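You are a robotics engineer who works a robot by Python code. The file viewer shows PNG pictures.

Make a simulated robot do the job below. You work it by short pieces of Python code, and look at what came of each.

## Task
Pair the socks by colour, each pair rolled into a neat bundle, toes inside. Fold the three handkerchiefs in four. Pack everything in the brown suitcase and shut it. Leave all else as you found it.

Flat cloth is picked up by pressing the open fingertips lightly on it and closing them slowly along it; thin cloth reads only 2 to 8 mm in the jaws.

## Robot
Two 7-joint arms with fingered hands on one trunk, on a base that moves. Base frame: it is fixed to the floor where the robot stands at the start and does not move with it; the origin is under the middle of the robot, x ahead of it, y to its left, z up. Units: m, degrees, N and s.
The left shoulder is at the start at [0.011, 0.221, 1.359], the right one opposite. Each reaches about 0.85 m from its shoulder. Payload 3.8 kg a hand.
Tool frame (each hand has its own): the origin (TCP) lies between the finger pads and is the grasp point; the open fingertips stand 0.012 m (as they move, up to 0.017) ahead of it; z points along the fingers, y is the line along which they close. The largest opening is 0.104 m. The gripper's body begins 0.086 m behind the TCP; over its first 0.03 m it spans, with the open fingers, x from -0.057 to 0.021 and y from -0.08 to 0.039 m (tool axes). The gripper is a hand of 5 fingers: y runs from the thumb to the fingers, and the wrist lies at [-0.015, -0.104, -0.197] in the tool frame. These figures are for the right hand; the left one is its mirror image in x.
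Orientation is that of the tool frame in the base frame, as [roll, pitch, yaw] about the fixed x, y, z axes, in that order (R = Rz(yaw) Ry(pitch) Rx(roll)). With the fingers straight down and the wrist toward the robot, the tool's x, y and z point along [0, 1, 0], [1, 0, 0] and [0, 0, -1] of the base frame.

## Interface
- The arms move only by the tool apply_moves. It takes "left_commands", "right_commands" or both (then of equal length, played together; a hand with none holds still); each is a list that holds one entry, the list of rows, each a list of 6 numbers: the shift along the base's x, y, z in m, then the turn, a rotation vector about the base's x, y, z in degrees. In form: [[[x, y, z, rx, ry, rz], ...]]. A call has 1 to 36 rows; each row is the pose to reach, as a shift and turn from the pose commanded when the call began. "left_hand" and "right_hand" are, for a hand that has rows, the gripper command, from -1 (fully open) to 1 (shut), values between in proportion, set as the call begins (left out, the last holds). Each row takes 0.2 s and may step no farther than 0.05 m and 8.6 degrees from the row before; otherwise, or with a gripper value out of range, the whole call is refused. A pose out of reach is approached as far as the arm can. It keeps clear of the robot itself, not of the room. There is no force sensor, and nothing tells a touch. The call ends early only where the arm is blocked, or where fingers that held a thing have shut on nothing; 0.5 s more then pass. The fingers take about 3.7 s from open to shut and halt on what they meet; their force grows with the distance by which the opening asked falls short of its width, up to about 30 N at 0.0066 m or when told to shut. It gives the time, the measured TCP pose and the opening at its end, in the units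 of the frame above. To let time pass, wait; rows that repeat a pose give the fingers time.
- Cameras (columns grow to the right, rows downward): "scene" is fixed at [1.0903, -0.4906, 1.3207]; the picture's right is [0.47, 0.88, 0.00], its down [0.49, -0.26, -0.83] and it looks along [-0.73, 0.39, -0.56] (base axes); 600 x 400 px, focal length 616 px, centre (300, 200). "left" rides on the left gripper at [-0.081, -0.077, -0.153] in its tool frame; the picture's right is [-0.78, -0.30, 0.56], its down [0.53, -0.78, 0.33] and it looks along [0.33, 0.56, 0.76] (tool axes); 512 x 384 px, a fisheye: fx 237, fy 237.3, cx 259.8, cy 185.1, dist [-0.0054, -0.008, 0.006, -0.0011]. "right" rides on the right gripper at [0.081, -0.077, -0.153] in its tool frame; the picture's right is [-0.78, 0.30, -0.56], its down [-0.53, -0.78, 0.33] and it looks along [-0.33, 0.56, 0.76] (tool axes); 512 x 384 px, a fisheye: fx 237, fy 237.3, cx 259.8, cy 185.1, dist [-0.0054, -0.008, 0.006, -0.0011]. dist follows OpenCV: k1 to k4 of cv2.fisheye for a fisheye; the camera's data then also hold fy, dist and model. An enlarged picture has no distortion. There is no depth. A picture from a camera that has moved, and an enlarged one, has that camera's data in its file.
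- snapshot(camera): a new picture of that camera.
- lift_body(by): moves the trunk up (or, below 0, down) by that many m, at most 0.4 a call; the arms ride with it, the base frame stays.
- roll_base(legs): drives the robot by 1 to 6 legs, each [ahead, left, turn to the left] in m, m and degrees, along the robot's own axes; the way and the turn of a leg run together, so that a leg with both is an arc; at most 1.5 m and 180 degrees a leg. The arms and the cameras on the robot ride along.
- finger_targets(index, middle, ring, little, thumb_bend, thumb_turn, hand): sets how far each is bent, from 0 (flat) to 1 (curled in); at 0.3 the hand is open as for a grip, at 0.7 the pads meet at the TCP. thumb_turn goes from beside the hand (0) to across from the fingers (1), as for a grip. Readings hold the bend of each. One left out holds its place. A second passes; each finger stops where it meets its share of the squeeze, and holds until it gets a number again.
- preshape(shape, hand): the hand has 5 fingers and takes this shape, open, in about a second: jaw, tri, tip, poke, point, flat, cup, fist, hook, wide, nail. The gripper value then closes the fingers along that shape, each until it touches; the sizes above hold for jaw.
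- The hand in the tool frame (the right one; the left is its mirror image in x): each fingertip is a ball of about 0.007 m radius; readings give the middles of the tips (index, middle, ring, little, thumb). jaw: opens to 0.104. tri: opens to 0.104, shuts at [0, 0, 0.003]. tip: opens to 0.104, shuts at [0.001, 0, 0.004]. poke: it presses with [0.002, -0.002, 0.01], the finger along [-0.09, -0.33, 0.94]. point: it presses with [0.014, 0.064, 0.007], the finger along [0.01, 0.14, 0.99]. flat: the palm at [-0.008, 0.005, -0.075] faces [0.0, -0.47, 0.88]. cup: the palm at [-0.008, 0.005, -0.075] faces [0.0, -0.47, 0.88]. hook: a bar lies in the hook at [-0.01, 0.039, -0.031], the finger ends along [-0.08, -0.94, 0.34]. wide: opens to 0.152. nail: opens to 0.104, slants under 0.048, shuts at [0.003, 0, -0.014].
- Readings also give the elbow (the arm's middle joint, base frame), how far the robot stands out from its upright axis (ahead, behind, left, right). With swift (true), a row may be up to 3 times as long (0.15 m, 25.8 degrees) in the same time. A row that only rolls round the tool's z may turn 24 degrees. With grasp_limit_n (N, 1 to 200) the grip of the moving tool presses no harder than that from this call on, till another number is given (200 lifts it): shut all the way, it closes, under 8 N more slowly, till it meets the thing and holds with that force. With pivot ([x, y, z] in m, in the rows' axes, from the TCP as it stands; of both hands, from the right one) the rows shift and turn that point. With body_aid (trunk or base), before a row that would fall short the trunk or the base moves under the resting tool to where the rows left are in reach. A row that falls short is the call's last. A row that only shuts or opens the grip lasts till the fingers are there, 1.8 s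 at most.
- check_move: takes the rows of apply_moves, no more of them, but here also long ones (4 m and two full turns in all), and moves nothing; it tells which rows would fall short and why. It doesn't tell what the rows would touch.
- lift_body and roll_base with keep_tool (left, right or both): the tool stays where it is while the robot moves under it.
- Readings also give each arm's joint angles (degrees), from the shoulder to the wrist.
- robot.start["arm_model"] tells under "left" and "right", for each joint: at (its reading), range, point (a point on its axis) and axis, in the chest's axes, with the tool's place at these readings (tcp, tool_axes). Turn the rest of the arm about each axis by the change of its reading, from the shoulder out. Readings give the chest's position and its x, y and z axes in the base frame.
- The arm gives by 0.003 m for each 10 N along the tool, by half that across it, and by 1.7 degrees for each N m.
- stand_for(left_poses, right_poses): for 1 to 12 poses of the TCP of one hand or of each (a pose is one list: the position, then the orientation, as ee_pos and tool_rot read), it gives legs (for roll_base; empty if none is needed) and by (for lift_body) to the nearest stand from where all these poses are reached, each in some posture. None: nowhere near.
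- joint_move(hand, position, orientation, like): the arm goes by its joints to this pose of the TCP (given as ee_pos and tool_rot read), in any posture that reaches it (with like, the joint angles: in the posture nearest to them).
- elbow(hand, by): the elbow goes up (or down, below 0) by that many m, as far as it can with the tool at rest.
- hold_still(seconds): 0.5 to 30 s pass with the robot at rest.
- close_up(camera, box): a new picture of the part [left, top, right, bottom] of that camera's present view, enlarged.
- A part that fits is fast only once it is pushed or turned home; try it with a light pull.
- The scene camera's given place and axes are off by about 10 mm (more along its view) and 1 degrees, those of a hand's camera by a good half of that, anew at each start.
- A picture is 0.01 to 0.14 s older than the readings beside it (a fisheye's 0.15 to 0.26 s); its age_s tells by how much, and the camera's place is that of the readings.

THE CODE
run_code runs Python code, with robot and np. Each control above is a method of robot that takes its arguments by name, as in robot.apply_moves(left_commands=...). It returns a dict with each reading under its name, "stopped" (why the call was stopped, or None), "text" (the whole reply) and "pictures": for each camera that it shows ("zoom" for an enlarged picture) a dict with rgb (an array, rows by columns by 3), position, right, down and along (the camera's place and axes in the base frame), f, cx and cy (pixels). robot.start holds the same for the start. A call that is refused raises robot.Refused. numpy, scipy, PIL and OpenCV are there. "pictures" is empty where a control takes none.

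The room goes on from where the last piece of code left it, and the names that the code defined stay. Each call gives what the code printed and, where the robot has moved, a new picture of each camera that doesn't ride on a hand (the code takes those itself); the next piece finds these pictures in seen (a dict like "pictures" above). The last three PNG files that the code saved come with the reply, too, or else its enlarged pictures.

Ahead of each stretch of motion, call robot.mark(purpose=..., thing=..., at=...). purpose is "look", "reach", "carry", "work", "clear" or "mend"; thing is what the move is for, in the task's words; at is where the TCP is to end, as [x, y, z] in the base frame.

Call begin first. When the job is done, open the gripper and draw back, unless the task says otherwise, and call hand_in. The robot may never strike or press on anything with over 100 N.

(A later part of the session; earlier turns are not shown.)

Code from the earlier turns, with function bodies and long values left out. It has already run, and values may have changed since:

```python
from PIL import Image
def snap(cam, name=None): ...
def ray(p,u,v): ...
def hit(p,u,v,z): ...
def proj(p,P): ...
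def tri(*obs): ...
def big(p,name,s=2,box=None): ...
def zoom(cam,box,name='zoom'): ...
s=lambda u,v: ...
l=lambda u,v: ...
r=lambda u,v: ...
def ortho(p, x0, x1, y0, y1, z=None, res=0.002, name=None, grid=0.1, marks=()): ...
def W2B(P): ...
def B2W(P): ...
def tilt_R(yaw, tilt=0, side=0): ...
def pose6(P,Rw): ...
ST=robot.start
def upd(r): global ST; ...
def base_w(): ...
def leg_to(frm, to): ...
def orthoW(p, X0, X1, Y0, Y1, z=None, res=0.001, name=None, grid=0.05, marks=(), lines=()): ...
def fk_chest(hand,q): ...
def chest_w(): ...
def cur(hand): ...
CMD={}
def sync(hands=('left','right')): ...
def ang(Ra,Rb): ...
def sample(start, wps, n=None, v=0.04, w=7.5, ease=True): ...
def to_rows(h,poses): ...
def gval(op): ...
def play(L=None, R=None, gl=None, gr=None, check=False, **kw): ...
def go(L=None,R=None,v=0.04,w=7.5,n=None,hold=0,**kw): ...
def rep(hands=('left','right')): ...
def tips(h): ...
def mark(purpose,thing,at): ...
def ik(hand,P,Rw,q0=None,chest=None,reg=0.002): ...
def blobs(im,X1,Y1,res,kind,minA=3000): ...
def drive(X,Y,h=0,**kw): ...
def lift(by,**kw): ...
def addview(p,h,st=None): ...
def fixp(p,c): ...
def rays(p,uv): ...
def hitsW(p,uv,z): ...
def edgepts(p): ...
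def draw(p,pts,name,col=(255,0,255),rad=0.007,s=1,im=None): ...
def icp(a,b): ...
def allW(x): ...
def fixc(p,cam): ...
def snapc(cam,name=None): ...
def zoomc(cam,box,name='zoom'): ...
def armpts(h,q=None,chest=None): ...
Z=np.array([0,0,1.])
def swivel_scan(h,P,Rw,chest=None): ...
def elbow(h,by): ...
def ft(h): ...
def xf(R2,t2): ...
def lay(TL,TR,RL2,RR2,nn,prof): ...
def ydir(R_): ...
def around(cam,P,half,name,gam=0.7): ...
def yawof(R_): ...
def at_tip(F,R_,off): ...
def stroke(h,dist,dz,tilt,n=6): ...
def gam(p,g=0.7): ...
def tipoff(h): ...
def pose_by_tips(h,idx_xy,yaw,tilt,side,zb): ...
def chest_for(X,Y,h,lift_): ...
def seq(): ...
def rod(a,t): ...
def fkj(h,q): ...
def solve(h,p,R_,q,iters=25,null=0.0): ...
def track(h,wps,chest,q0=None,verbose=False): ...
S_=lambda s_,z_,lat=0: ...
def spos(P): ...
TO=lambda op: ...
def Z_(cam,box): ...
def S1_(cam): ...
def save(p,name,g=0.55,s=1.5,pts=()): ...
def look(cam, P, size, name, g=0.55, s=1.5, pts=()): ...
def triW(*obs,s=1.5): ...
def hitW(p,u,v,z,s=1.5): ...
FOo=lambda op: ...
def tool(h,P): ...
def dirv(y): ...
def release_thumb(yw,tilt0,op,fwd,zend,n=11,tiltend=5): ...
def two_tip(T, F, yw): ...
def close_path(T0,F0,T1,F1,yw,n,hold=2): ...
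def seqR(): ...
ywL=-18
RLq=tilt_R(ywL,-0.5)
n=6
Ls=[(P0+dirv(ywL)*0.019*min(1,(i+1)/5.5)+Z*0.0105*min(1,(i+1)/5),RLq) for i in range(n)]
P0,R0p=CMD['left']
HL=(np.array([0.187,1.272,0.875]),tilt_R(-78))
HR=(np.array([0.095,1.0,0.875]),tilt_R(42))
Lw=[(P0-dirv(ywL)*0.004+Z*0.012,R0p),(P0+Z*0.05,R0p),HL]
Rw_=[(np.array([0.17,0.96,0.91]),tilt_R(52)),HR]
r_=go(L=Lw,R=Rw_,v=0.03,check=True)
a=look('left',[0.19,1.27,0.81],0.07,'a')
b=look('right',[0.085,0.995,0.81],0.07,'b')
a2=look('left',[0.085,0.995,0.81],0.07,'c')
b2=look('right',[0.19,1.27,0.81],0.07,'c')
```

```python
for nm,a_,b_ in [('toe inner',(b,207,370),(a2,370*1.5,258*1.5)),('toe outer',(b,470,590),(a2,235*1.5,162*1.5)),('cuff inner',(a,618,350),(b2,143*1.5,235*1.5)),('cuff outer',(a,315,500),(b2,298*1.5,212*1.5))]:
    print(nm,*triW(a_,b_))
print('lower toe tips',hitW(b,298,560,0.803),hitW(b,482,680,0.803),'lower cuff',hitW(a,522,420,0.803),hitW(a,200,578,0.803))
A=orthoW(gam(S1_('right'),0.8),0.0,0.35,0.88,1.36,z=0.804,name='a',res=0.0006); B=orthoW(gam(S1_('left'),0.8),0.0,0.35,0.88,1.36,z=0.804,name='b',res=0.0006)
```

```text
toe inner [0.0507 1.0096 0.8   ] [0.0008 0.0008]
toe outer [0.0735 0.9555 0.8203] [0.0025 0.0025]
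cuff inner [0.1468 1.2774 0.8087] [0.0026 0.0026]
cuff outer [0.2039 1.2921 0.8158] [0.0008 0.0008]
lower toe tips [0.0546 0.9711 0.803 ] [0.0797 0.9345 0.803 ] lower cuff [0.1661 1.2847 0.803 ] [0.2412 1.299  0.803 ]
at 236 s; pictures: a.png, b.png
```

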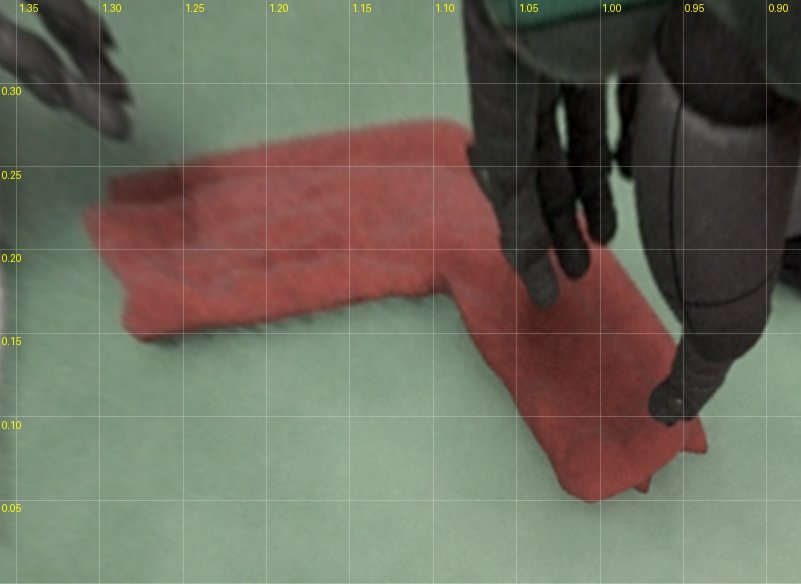

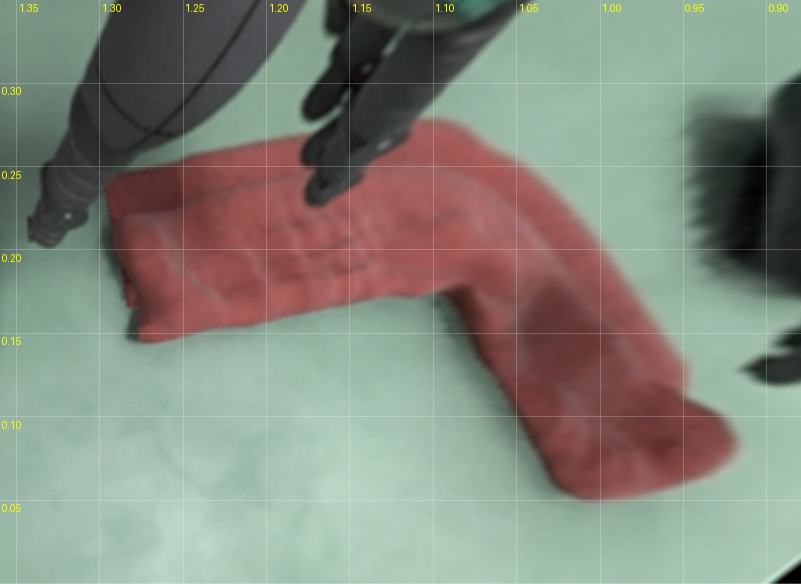

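```python
RL=tilt_R(-82); RR=tilt_R(31)
PL=np.array([0.190,1.279,0.8205]); PR=np.array([0.079,0.990,0.8175])
go(L=[(PL+Z*0.03,RL)],R=[(PR+Z*0.03,RR)],n=11,gl=gval(0.036),gr=gval(0.044))
go(L=[(PL,RL)],R=[(PR,RR)],v=0.015,hold=1)
go(L=[(PL,RL)],R=[(PR,RR)],n=8,gl=1,gr=1,grasp_limit_n=12); ft('left'); ft('right')
a=look('left',[0.19,1.27,0.81],0.07,'a'); b=look('right',[0.085,0.995,0.81],0.07,'b')
```

```text
t240.9 left [0.1904 1.2777 0.8502] err [ 0.0004 -0.0013 -0.0003] 0.2 deg open 0.0368 q [79.4, 42.7, -53.5, 88.2, 95.7, -80.0, -44.2]
t240.9 right [0.0792 0.9891 0.8484] err [ 0.0002 -0.0009  0.0009] 0.3 deg open 0.0441 q [95.2, 74.3, -79.9, 134.8, 68.9, -60.6, 34.0]
t241.7 left [0.1903 1.278  0.8201] err [ 0.0003 -0.001  -0.0004] 0.2 deg open 0.0368 q [76.3, 42.8, -54.0, 88.0, 94.4, -77.4, -46.1]
t241.7 right [0.08   0.9893 0.8178] err [ 0.001  -0.0007  0.0003] 0.3 deg open 0.0441 q [91.4, 74.1, -82.0, 134.3, 63.5, -57.4, 35.1]
t245.7 left [0.1901 1.2781 0.8204] err [ 0.0001 -0.0009 -0.0001] 0.2 deg open 0.0 q [76.3, 42.8, -54.0, 88.0, 94.4, -77.4, -46.1]
t245.7 right [0.0798 0.9893 0.8182] err [ 0.0008 -0.0007  0.0007] 0.3 deg open 0.0 q [91.4, 74.1, -82.0, 134.3, 63.6, -57.4, 35.1]
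left tips [[-0.0045, 0.0043, 0.0048], [0.0097, 0.0013, 0.0048], [0.0279, 0.0002, 0.0015], [0.0421, 0.0016, -0.0119], [-0.001, -0.0094, 0.0042]] [0.69, 0.71, 0.72, 0.72, 0.7, 1.0] z [0.8156 0.8156 0.819  0.8324 0.8162]
right tips [[0.0055, 0.0037, 0.0043], [-0.0108, 0.0025, 0.0051], [-0.0283, 0.0007, 0.0004], [-0.0433, 0.0014, -0.0124], [-0.0013, -0.0093, 0.0046]] [0.7, 0.71, 0.72, 0.72, 0.7, 1.0] z [0.8139 0.8131 0.8178 0.8306 0.8136]
at 246 s; pictures: scene, a.png, b.png
```

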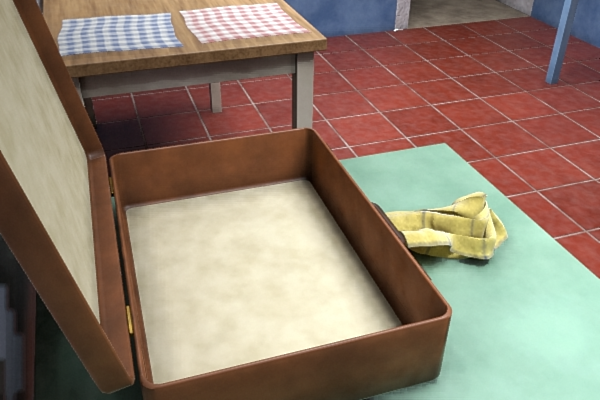

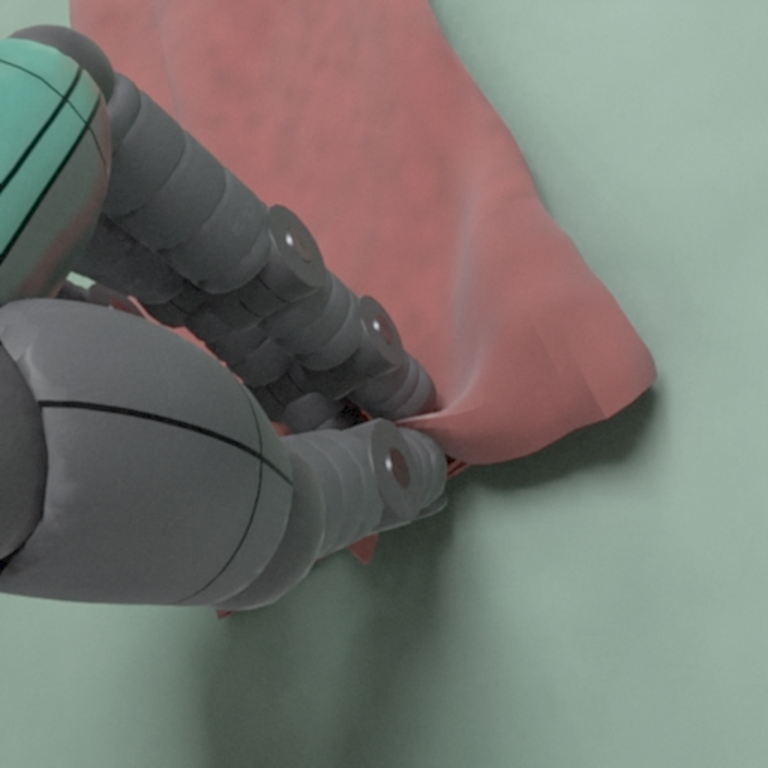

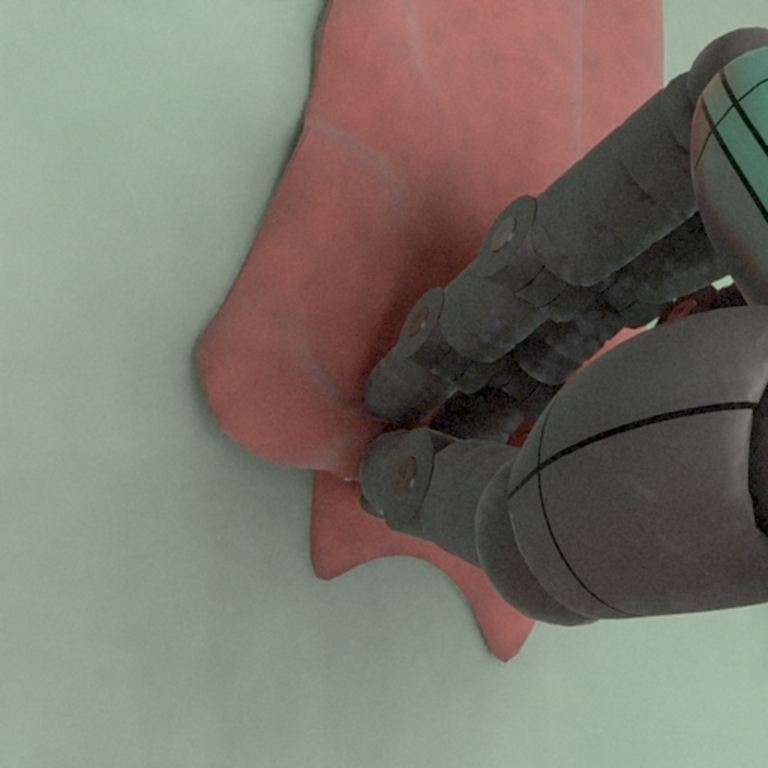

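```python
import inspect
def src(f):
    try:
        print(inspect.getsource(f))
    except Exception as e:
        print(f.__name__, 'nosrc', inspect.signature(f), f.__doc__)
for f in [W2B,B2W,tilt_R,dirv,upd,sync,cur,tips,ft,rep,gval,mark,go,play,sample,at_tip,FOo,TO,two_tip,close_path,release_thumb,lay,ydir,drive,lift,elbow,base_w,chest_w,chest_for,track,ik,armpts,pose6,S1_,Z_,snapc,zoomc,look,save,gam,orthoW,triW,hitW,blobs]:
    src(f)
```

```text
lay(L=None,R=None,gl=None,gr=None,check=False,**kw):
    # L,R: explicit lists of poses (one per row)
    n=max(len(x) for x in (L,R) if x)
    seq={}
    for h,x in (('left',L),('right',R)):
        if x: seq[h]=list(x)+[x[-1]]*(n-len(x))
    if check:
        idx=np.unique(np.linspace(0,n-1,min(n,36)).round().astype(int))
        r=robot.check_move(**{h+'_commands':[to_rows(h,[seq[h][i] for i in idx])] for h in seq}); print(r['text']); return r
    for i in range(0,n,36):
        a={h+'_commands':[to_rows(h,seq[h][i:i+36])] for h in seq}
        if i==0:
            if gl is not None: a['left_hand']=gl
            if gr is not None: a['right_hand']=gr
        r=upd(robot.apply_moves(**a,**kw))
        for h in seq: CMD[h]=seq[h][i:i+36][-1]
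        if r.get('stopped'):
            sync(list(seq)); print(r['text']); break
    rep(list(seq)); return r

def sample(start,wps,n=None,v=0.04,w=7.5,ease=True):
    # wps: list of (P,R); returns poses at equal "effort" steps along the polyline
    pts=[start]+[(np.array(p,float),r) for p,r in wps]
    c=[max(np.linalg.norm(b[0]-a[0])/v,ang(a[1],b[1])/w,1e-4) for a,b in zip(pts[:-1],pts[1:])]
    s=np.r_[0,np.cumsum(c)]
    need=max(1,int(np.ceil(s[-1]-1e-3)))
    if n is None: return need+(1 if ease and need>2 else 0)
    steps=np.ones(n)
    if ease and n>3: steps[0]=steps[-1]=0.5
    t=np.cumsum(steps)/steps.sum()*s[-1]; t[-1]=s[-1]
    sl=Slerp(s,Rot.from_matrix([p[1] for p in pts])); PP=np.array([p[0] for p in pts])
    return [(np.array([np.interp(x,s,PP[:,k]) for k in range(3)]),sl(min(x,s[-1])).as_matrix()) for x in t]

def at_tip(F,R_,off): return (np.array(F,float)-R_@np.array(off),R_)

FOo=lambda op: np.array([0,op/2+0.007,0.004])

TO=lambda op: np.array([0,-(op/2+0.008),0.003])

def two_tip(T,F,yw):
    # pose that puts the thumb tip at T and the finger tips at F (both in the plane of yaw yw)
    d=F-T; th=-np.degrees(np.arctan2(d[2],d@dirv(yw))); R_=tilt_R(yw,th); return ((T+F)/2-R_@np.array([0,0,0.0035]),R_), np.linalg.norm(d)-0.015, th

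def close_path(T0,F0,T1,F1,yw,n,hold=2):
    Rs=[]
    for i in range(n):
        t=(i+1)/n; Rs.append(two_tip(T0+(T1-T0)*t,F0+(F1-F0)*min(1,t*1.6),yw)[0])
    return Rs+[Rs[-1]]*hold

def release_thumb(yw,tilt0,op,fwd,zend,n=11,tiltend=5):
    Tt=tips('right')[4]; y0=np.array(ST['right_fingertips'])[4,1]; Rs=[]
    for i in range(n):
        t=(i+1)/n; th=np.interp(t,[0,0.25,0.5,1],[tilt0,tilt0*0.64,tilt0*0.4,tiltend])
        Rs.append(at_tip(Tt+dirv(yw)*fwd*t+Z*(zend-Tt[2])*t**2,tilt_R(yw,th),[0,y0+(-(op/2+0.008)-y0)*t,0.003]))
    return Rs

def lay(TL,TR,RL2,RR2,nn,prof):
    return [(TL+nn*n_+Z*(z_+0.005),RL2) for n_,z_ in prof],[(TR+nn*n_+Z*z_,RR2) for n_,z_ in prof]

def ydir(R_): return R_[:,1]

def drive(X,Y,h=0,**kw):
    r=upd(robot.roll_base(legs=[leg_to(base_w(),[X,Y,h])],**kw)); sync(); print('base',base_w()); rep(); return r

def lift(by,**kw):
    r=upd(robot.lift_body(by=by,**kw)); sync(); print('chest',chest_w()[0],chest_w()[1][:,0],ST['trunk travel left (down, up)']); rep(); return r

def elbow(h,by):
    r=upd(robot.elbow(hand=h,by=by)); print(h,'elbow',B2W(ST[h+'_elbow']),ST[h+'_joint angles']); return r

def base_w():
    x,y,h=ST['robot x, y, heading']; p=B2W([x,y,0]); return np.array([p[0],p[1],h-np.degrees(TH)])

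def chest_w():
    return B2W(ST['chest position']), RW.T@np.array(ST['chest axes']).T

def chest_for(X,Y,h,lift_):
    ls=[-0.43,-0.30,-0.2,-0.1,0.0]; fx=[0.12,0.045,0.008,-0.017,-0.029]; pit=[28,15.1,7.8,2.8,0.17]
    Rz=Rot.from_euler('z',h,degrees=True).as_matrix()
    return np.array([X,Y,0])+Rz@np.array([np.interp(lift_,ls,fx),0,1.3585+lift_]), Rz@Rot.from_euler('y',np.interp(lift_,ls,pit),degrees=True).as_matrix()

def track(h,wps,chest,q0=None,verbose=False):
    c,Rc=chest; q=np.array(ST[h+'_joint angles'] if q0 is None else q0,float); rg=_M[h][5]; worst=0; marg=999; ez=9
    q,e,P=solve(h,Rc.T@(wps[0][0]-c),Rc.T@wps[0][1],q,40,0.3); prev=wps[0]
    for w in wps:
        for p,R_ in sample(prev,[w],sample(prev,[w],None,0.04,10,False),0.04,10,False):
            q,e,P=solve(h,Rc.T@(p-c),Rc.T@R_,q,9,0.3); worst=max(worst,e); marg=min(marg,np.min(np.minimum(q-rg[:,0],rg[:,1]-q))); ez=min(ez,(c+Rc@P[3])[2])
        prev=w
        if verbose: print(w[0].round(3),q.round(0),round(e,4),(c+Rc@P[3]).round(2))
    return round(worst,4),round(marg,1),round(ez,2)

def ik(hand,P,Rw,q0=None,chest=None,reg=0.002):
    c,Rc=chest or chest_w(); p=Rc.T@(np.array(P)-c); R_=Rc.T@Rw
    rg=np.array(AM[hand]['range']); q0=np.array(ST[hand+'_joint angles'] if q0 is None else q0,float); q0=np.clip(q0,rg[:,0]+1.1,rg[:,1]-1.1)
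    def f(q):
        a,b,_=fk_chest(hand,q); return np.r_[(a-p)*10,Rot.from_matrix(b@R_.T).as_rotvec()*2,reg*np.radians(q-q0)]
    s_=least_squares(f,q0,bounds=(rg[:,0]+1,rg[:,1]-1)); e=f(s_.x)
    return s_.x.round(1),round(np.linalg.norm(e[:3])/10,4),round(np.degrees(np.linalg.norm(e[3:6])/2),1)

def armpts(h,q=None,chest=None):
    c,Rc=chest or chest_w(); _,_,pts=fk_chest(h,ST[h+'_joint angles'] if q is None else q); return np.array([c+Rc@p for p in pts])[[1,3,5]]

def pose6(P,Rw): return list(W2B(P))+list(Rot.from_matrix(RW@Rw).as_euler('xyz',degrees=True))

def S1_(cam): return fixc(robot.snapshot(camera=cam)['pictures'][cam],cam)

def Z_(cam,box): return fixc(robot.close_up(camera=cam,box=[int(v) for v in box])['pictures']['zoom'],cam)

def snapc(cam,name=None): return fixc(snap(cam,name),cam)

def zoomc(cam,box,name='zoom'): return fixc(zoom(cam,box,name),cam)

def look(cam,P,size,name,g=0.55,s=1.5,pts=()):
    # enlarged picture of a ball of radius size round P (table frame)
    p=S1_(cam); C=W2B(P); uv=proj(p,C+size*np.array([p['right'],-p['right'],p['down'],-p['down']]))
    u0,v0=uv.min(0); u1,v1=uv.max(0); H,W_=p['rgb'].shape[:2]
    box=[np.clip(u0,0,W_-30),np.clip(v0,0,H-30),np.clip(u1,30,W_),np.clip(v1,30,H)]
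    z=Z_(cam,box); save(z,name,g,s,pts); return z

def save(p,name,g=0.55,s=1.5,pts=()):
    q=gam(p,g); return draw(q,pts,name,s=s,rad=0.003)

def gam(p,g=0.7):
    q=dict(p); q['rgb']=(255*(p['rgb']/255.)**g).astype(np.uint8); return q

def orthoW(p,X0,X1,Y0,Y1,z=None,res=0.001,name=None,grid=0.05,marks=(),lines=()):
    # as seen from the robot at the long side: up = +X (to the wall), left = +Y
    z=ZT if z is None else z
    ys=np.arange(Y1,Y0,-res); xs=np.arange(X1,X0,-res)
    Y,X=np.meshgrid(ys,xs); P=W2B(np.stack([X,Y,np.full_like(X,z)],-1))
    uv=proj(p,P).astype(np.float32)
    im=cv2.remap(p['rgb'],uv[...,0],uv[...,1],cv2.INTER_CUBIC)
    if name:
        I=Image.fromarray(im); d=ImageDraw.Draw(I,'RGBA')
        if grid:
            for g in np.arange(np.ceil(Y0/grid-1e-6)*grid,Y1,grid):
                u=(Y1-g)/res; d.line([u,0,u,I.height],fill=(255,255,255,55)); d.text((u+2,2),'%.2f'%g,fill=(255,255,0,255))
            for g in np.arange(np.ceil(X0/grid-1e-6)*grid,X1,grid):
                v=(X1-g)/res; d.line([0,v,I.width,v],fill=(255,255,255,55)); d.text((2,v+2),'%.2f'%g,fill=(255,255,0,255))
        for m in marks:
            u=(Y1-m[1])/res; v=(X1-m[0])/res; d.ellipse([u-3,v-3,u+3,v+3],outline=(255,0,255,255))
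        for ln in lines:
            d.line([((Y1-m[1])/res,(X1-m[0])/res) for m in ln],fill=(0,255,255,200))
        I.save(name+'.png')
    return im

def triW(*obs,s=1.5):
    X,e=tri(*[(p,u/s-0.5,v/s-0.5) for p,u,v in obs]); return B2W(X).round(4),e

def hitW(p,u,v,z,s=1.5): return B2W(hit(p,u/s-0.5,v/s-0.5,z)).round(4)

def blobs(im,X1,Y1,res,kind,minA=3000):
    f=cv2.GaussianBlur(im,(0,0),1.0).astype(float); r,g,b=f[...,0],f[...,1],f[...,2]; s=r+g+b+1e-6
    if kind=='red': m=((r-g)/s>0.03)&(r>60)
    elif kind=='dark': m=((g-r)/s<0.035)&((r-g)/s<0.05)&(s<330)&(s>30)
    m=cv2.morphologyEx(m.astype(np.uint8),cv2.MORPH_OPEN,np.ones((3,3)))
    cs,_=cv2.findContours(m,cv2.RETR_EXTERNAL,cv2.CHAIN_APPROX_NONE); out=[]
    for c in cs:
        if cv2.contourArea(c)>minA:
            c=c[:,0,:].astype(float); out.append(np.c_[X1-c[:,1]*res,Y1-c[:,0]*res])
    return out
at 246 s; pictures: none, as the robot has not moved
```

```python
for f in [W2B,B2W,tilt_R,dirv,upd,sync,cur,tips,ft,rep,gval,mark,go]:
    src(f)
print(cur('left'),cur('right'))
print(tips('left').round(4)); print(tips('right').round(4))
print([k for k in ST.keys()])
pL=S1_('left'); pR=S1_('right'); save(pL,'a'); save(pR,'b')
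```

```text
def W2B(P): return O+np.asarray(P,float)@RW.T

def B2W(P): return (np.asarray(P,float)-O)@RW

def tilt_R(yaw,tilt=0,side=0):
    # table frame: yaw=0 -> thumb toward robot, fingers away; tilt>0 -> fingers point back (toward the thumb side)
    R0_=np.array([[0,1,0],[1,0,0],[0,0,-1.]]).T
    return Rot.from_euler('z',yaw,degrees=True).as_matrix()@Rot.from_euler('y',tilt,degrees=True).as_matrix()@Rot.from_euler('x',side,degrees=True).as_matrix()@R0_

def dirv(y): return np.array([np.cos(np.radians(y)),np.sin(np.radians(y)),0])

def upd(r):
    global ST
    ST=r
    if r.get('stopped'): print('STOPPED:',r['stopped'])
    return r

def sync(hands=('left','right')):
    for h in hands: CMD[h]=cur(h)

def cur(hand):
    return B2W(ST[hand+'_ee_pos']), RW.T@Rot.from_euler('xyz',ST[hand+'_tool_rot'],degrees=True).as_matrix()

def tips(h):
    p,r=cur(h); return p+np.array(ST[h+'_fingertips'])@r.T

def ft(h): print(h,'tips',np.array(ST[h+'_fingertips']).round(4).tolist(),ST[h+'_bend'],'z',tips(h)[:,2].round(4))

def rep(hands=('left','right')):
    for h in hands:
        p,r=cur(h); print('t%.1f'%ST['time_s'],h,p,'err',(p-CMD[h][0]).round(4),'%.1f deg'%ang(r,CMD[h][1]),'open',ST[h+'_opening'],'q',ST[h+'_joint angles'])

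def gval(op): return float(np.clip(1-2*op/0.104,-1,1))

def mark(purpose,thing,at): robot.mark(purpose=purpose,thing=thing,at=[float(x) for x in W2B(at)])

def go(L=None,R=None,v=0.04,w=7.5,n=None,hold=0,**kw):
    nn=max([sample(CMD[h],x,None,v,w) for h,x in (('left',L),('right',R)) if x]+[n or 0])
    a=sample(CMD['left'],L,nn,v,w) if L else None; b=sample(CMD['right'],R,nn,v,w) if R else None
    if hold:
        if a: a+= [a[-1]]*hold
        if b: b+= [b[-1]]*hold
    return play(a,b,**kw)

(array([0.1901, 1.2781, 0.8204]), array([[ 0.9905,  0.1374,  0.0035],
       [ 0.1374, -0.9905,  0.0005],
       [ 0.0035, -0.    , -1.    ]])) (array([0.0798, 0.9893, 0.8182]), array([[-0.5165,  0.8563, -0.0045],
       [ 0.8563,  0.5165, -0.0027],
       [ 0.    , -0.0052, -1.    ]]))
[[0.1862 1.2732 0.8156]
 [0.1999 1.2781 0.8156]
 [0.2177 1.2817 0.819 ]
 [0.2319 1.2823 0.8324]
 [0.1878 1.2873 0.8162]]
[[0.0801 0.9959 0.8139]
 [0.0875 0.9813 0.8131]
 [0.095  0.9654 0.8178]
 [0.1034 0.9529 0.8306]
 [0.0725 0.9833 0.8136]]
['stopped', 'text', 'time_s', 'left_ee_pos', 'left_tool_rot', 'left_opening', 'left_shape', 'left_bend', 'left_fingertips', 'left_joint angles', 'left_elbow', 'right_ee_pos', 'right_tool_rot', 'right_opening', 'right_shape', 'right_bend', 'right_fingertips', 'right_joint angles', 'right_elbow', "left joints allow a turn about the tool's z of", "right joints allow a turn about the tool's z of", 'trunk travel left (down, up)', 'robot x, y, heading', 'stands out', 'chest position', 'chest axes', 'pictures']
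at 246 s; pictures: a.png, b.png
```

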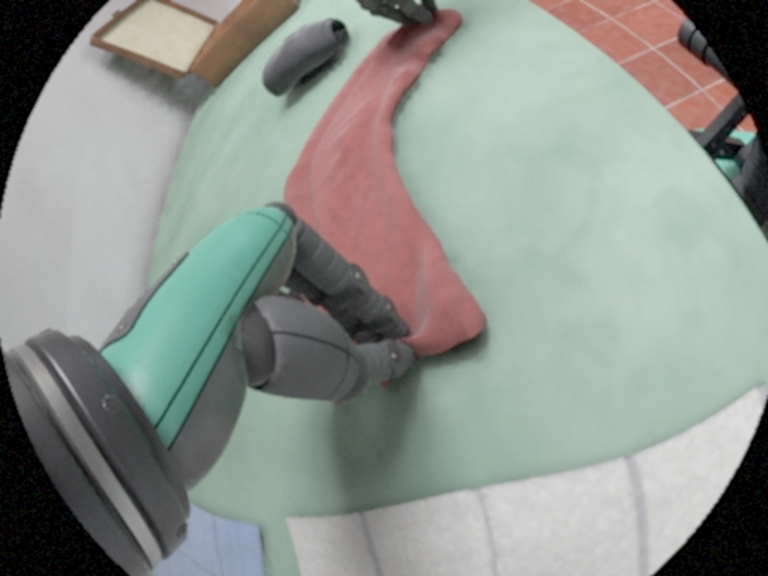

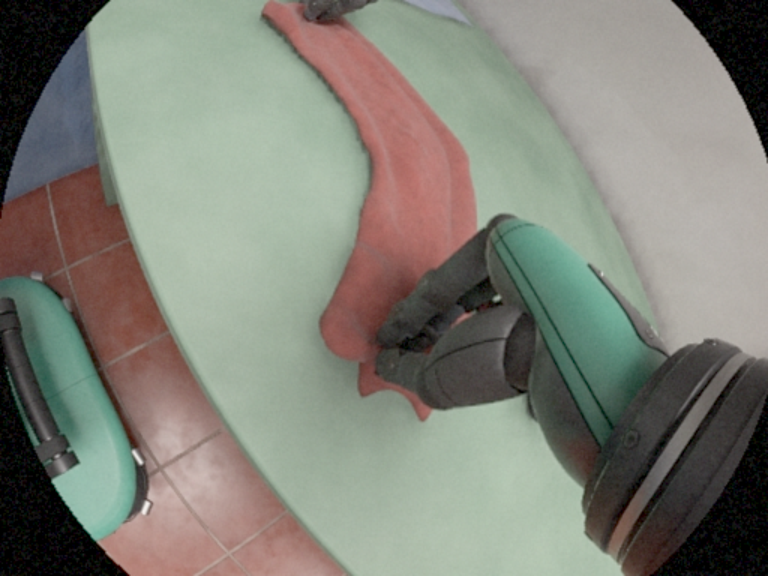

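```python
PL,RL=CMD['left']; PR,RR=CMD['right']
TR=np.array([0.106,0.985,0]); TL=np.array([0.207,1.268,0])
ch=(TL-TR)/np.linalg.norm(TL-TR); nn=np.array([ch[1],-ch[0],0]); print(ch,nn,np.linalg.norm(TL-TR),np.linalg.norm(PL-PR))
mark('mend','red sock',PR+Z*0.04)
go(L=[(PL+Z*0.035,RL)],R=[(PR+Z*0.035,RR)],v=0.015)
pL=S1_('left'); pR=S1_('right'); save(pL,'a'); save(pR,'b')
```

```text
[0.3361 0.9418 0.    ] [ 0.9418 -0.3361  0.    ] 0.3004829446075101 0.30959812660931907
t247.1 left [0.19   1.2784 0.8557] err [ 0.     -0.0006  0.0002] 0.2 deg open 0.0 q [79.4, 42.5, -52.5, 88.3, 95.5, -80.9, -43.8]
t247.1 right [0.0795 0.9884 0.8535] err [ 0.0005 -0.0016  0.001 ] 0.3 deg open 0.0 q [94.6, 74.3, -78.2, 134.7, 69.8, -61.4, 33.5]
at 247 s; pictures: scene, a.png, b.png
```

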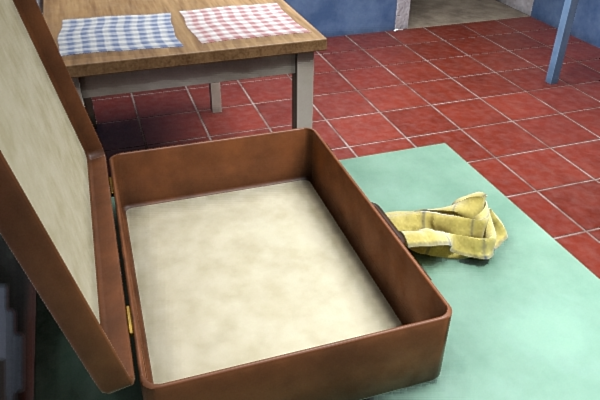

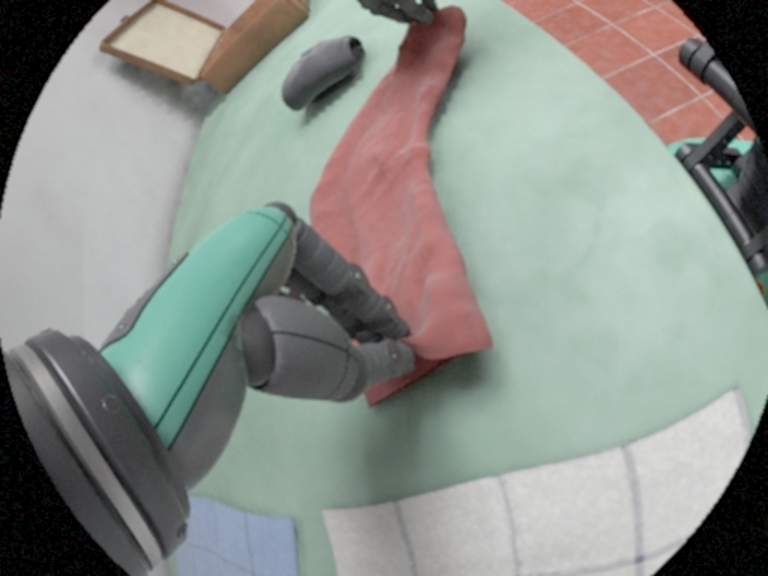

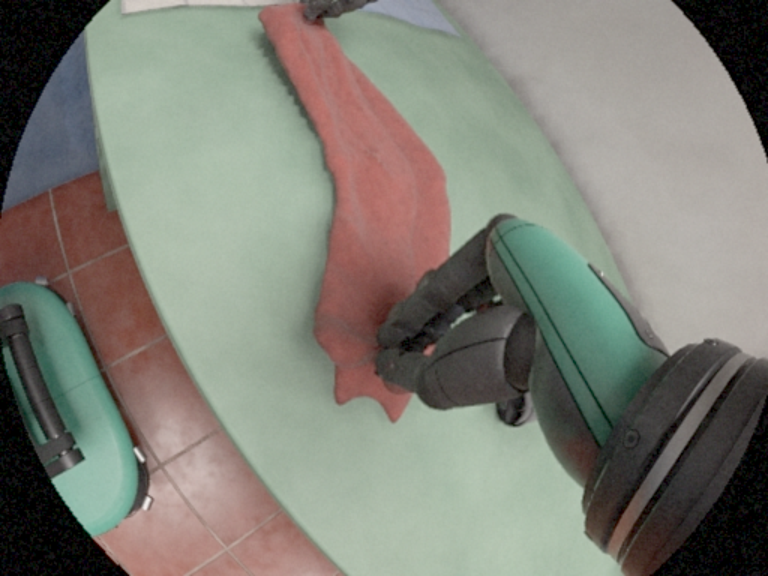

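```python
RL2=RL; RR2=tilt_R(39,0)
print(np.degrees(np.arctan2(ydir(RL)[1],ydir(RL)[0])))
a,b=lay(TL,TR,RL2,RR2,nn,[(0.02,0.90),(0.06,0.94),(0.095,0.965)])
mark('mend','red sock',b[-1][0])
go(L=a,R=b,v=0.03)
pL=S1_('left'); pR=S1_('right'); save(pL,'a'); save(pR,'b')
```

```text
-82.0
t249.4 left [0.2969 1.2351 0.9703] err [ 0.0004 -0.001   0.0003] 0.3 deg open 0.0 q [105.3, 13.8, -54.9, 37.8, 93.4, -91.8, -57.1]
t249.4 right [0.196  0.9526 0.9654] err [ 0.0005 -0.0005  0.0004] 0.3 deg open 0.0 q [105.9, 59.9, -71.9, 101.6, 92.0, -71.2, 3.1]
at 249 s; pictures: scene, a.png, b.png
```

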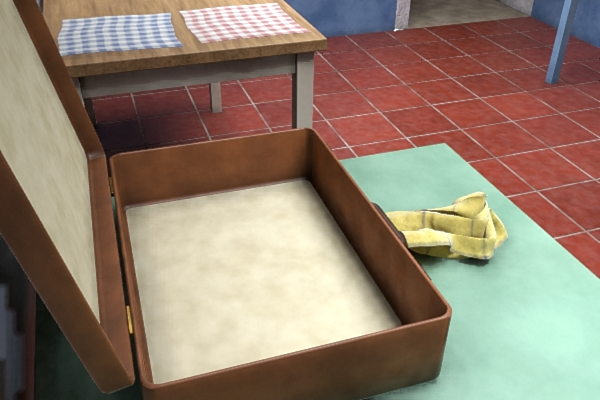

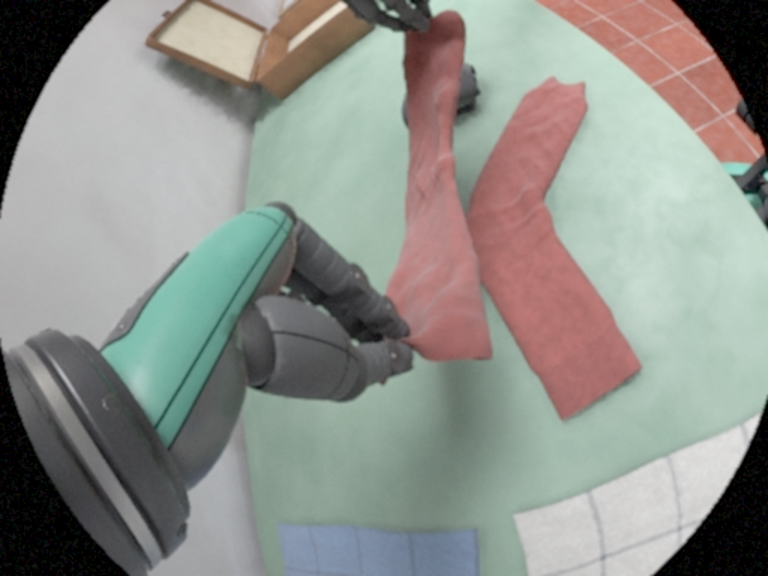

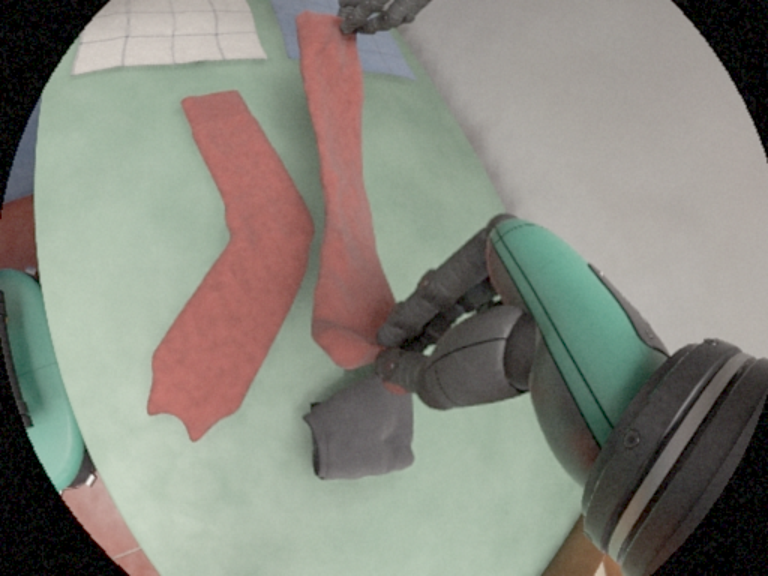

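```python
zl=look('left',[0.26,1.09,0.88],0.16,'a'); zr=look('right',[0.24,1.05,0.88],0.14,'b')
im=orthoW(gam(pR,0.6),0.0,0.36,0.8,1.4,z=0.803,res=0.0006,name='c',marks=[TL,TR])
```

```text
at 250 s; pictures: a.png, b.png, c.png
```

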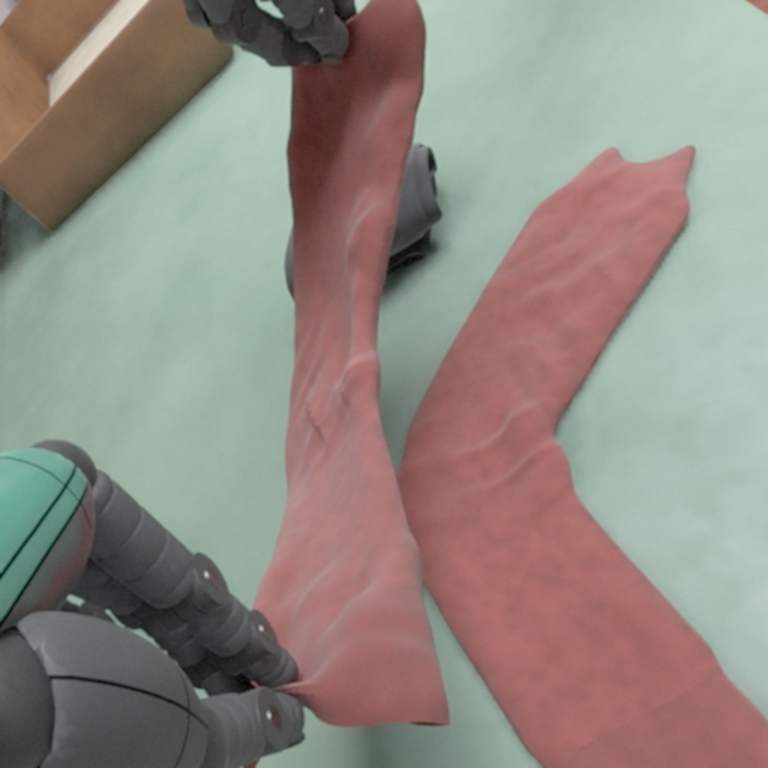

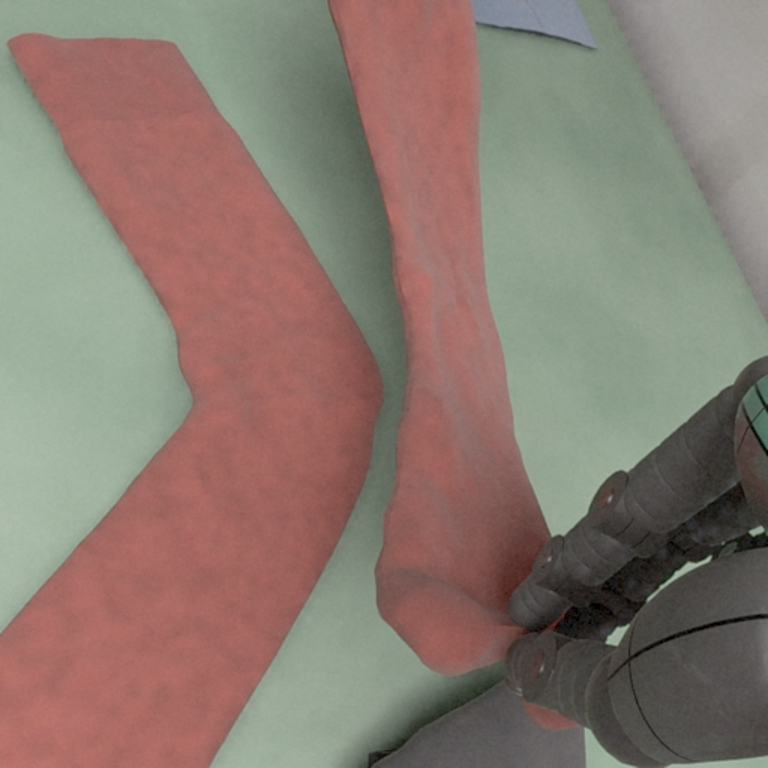

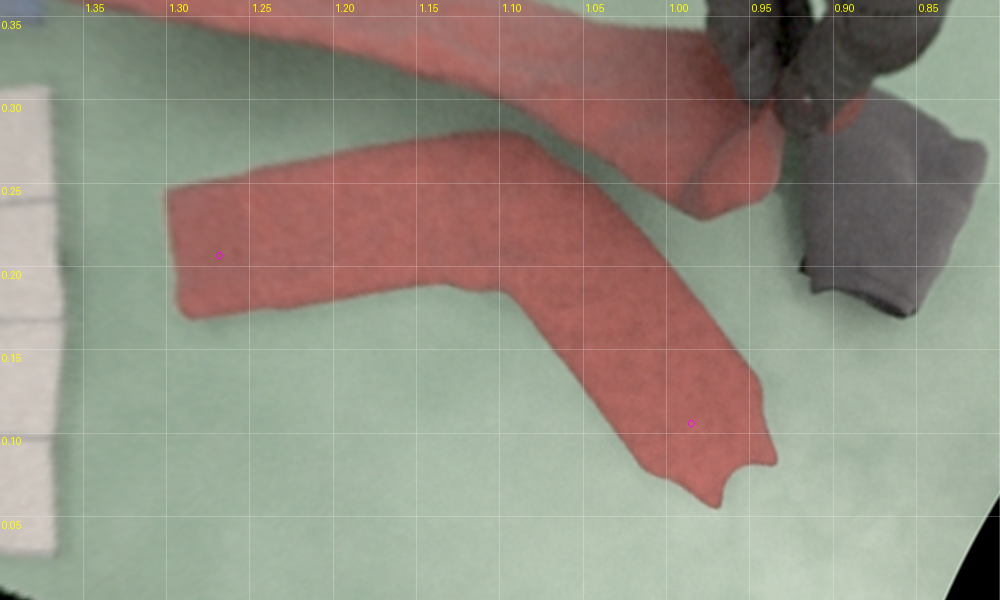

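```python
a,b=lay(TL,TR,RL2,RR2,nn,[(0.105,0.935),(0.10,0.905)])
mark('carry','red sock',b[-1][0])
go(L=a,R=b,v=0.02)
zl=look('left',[0.24,1.09,0.84],0.13,'a'); zr=look('right',[0.23,1.07,0.84],0.12,'b')
pR=S1_('right'); pL=S1_('left')
low=[(0.055,0.971),(0.08,1.015),(0.185,1.095),(0.188,1.14),(0.168,1.288),(0.246,1.30),(0.281,1.10),(0.25,1.045),(0.13,0.945),(0.08,0.935)]
im=orthoW(gam(pR,0.6),0.0,0.36,0.8,1.4,z=0.803,res=0.0006,name='c',marks=[TL,TR],lines=[low])
```

```text
t252.3 left [0.3015 1.2338 0.91  ] err [ 0.0004 -0.0006  0.    ] 0.2 deg open 0.0 q [98.6, 15.1, -54.7, 41.0, 91.7, -87.3, -58.9]
t252.3 right [0.2006 0.9505 0.9053] err [ 0.0004 -0.0009  0.0003] 0.3 deg open 0.0 q [100.6, 61.8, -75.6, 103.4, 88.6, -63.6, 2.4]
at 253 s; pictures: scene, a.png, b.png, c.png
```

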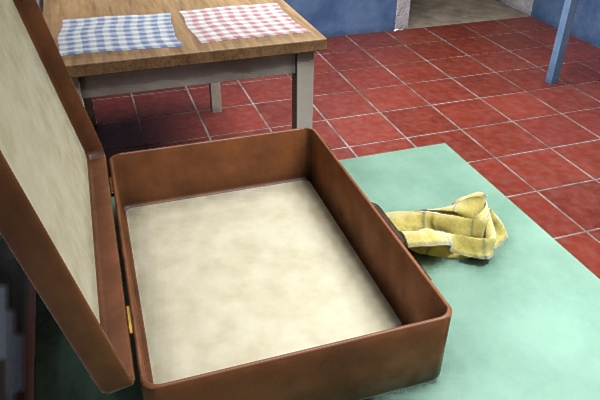

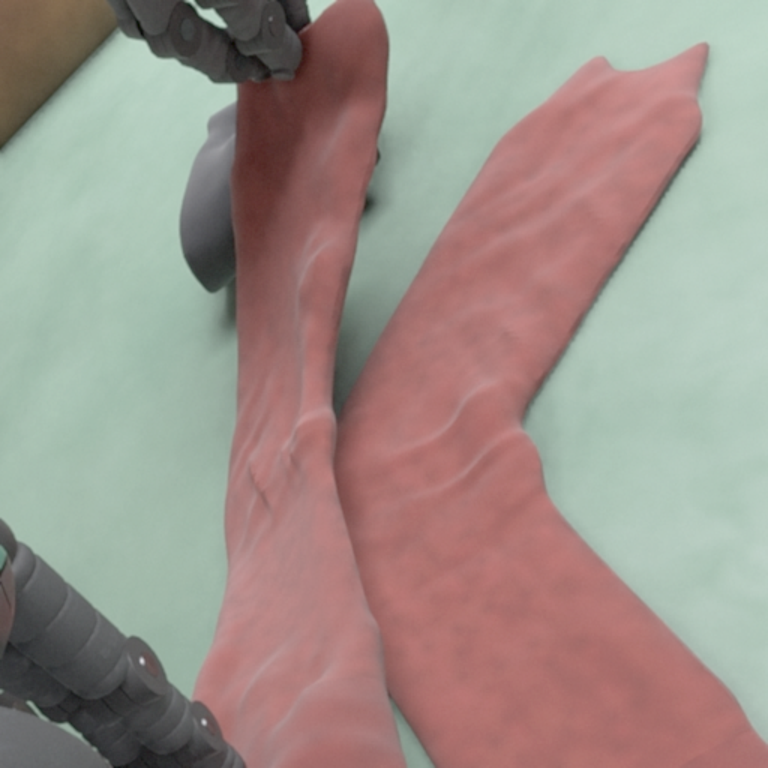

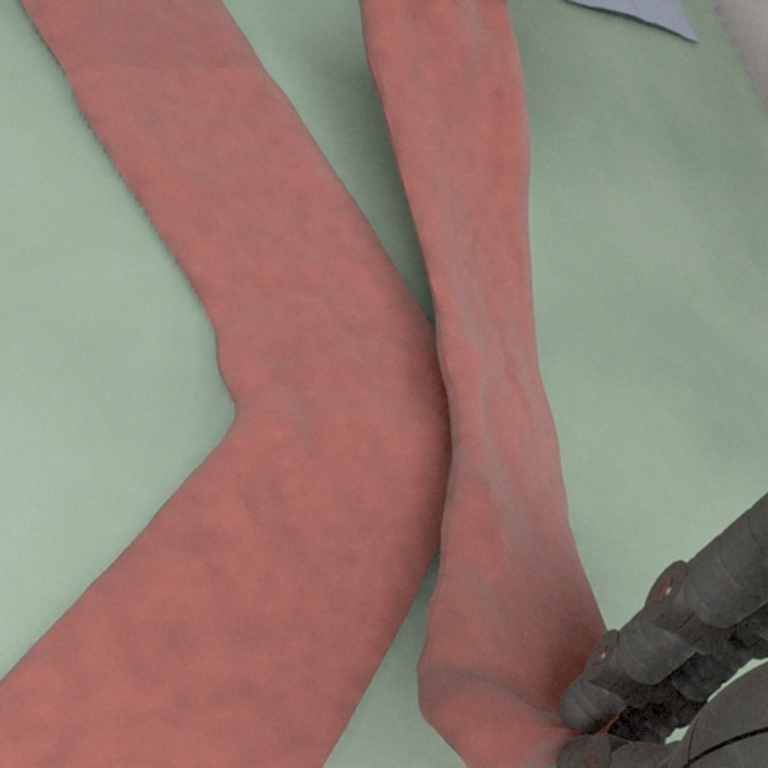

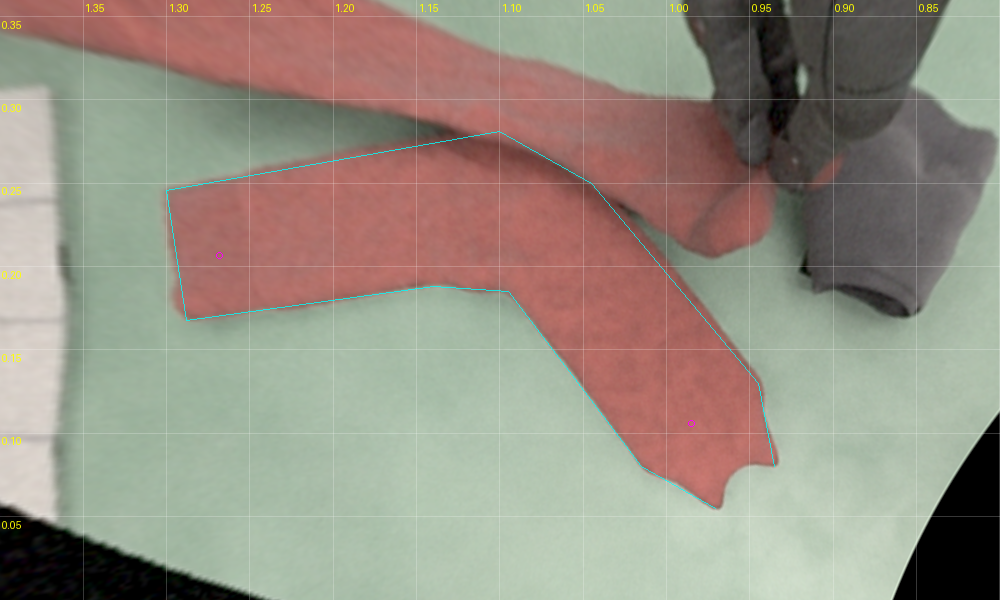

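```python
a,b=lay(TL,TR,RL2,RR2,nn,[(0.075,0.903),(0.062,0.885),(0.040,0.865)])
mark('carry','red sock',b[-1][0])
go(L=a,R=b,v=0.015)
zl=look('left',[0.22,1.09,0.83],0.13,'a'); zr=look('right',[0.22,1.07,0.83],0.12,'b')
pR=S1_('right'); pL=S1_('left')
im=orthoW(gam(pR,0.6),0.0,0.36,0.8,1.4,z=0.803,res=0.0006,name='c',marks=[TL,TR],lines=[low])
```

```text
t254.4 left [0.2445 1.2539 0.8708] err [-0.0001 -0.0006  0.0008] 0.3 deg open 0.0 q [87.3, 30.8, -55.3, 69.7, 94.5, -83.2, -48.9]
t254.4 right [0.1436 0.9704 0.8656] err [-0.0001 -0.0012  0.0006] 0.2 deg open 0.0 q [96.1, 68.5, -77.1, 118.1, 82.2, -59.2, 11.7]
at 255 s; pictures: scene, a.png, b.png, c.png
```

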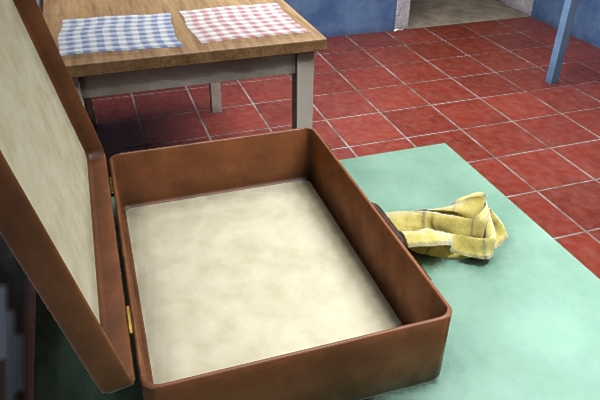

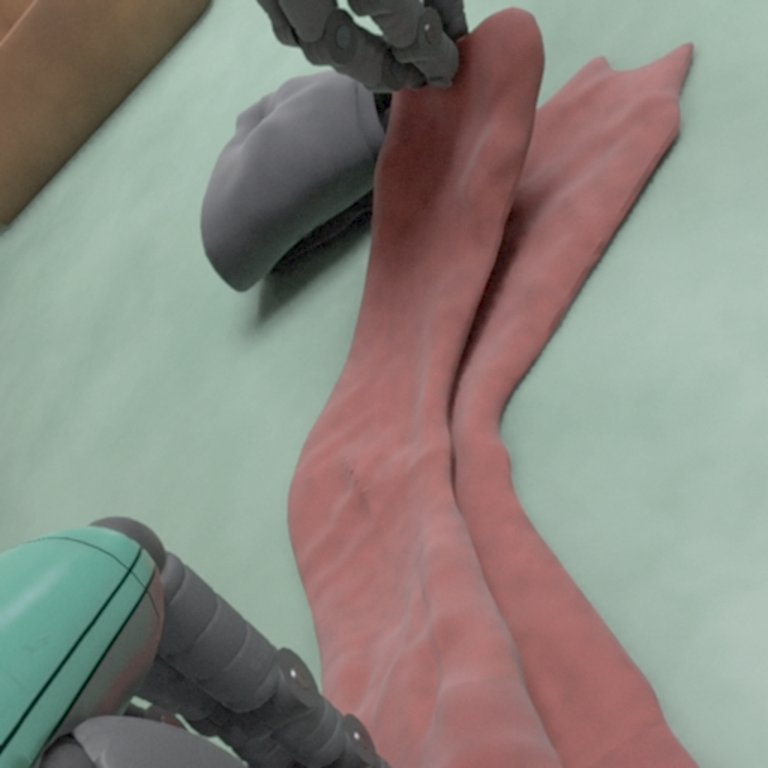

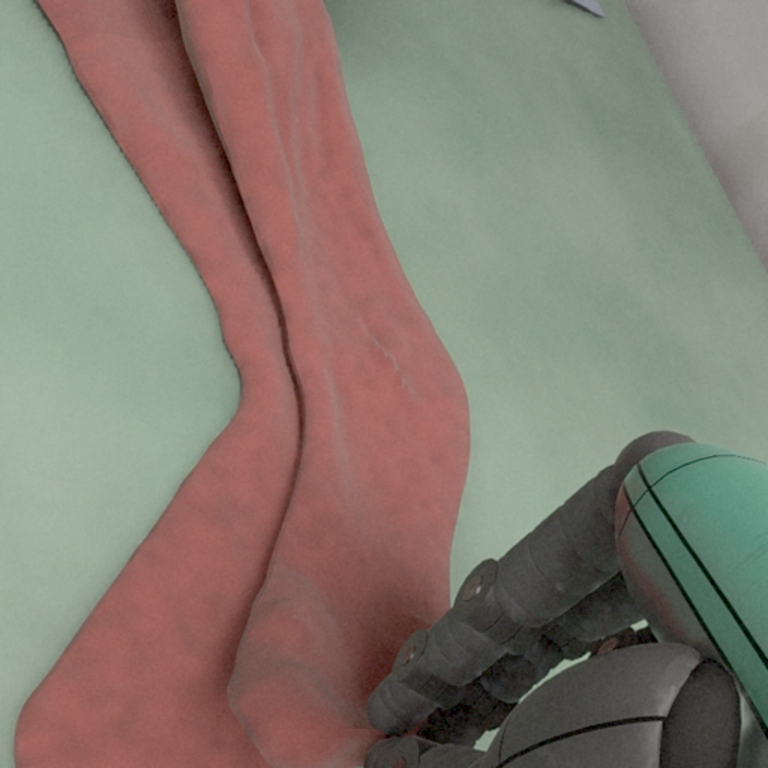

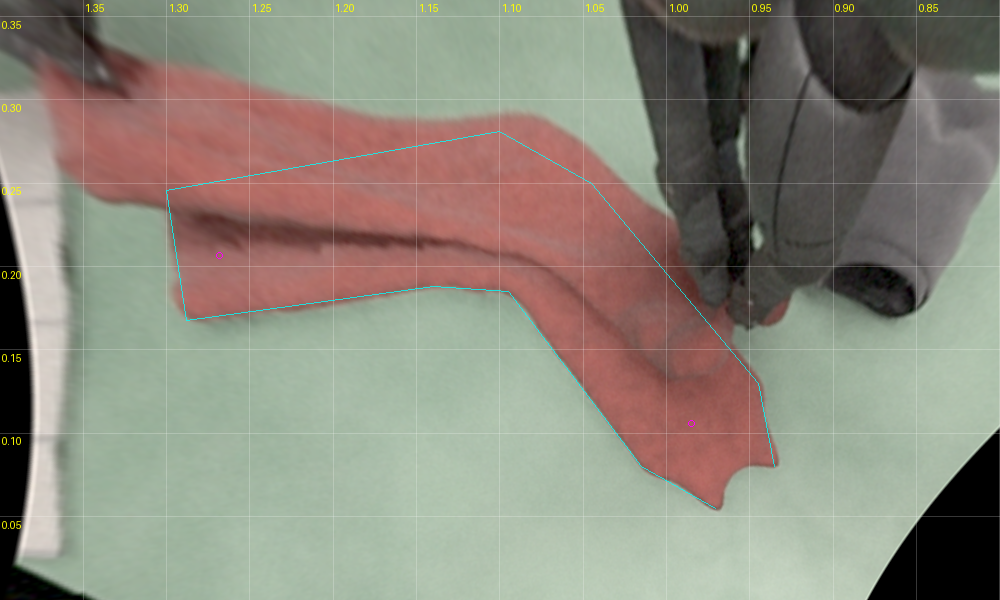

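```python
a,b=lay(TL,TR,RL2,RR2,nn,[(0.015,0.857),(-0.002,0.843),(-0.002,0.832)])
mark('carry','red sock',b[-1][0])
go(L=a,R=b,v=0.015)
zl=look('left',[0.19,1.15,0.82],0.16,'a'); zr=look('right',[0.17,1.07,0.82],0.16,'b')
pR=S1_('right'); pL=S1_('left')
im=orthoW(gam(pR,0.6),0.0,0.36,0.8,1.4,z=0.808,res=0.0006,name='c',marks=[TL,TR],lines=[low])
```

```text
t256.0 left [0.2054 1.2678 0.8378] err [ 0.0003 -0.0008  0.0008] 0.4 deg open 0.0 q [79.6, 39.0, -54.0, 83.2, 94.4, -79.8, -45.9]
t256.0 right [0.1039 0.9849 0.8321] err [-0.0002 -0.0007  0.0001] 0.2 deg open 0.0 q [91.8, 72.2, -78.8, 127.2, 74.8, -55.9, 18.8]
at 256 s; pictures: scene, a.png, b.png, c.png
```

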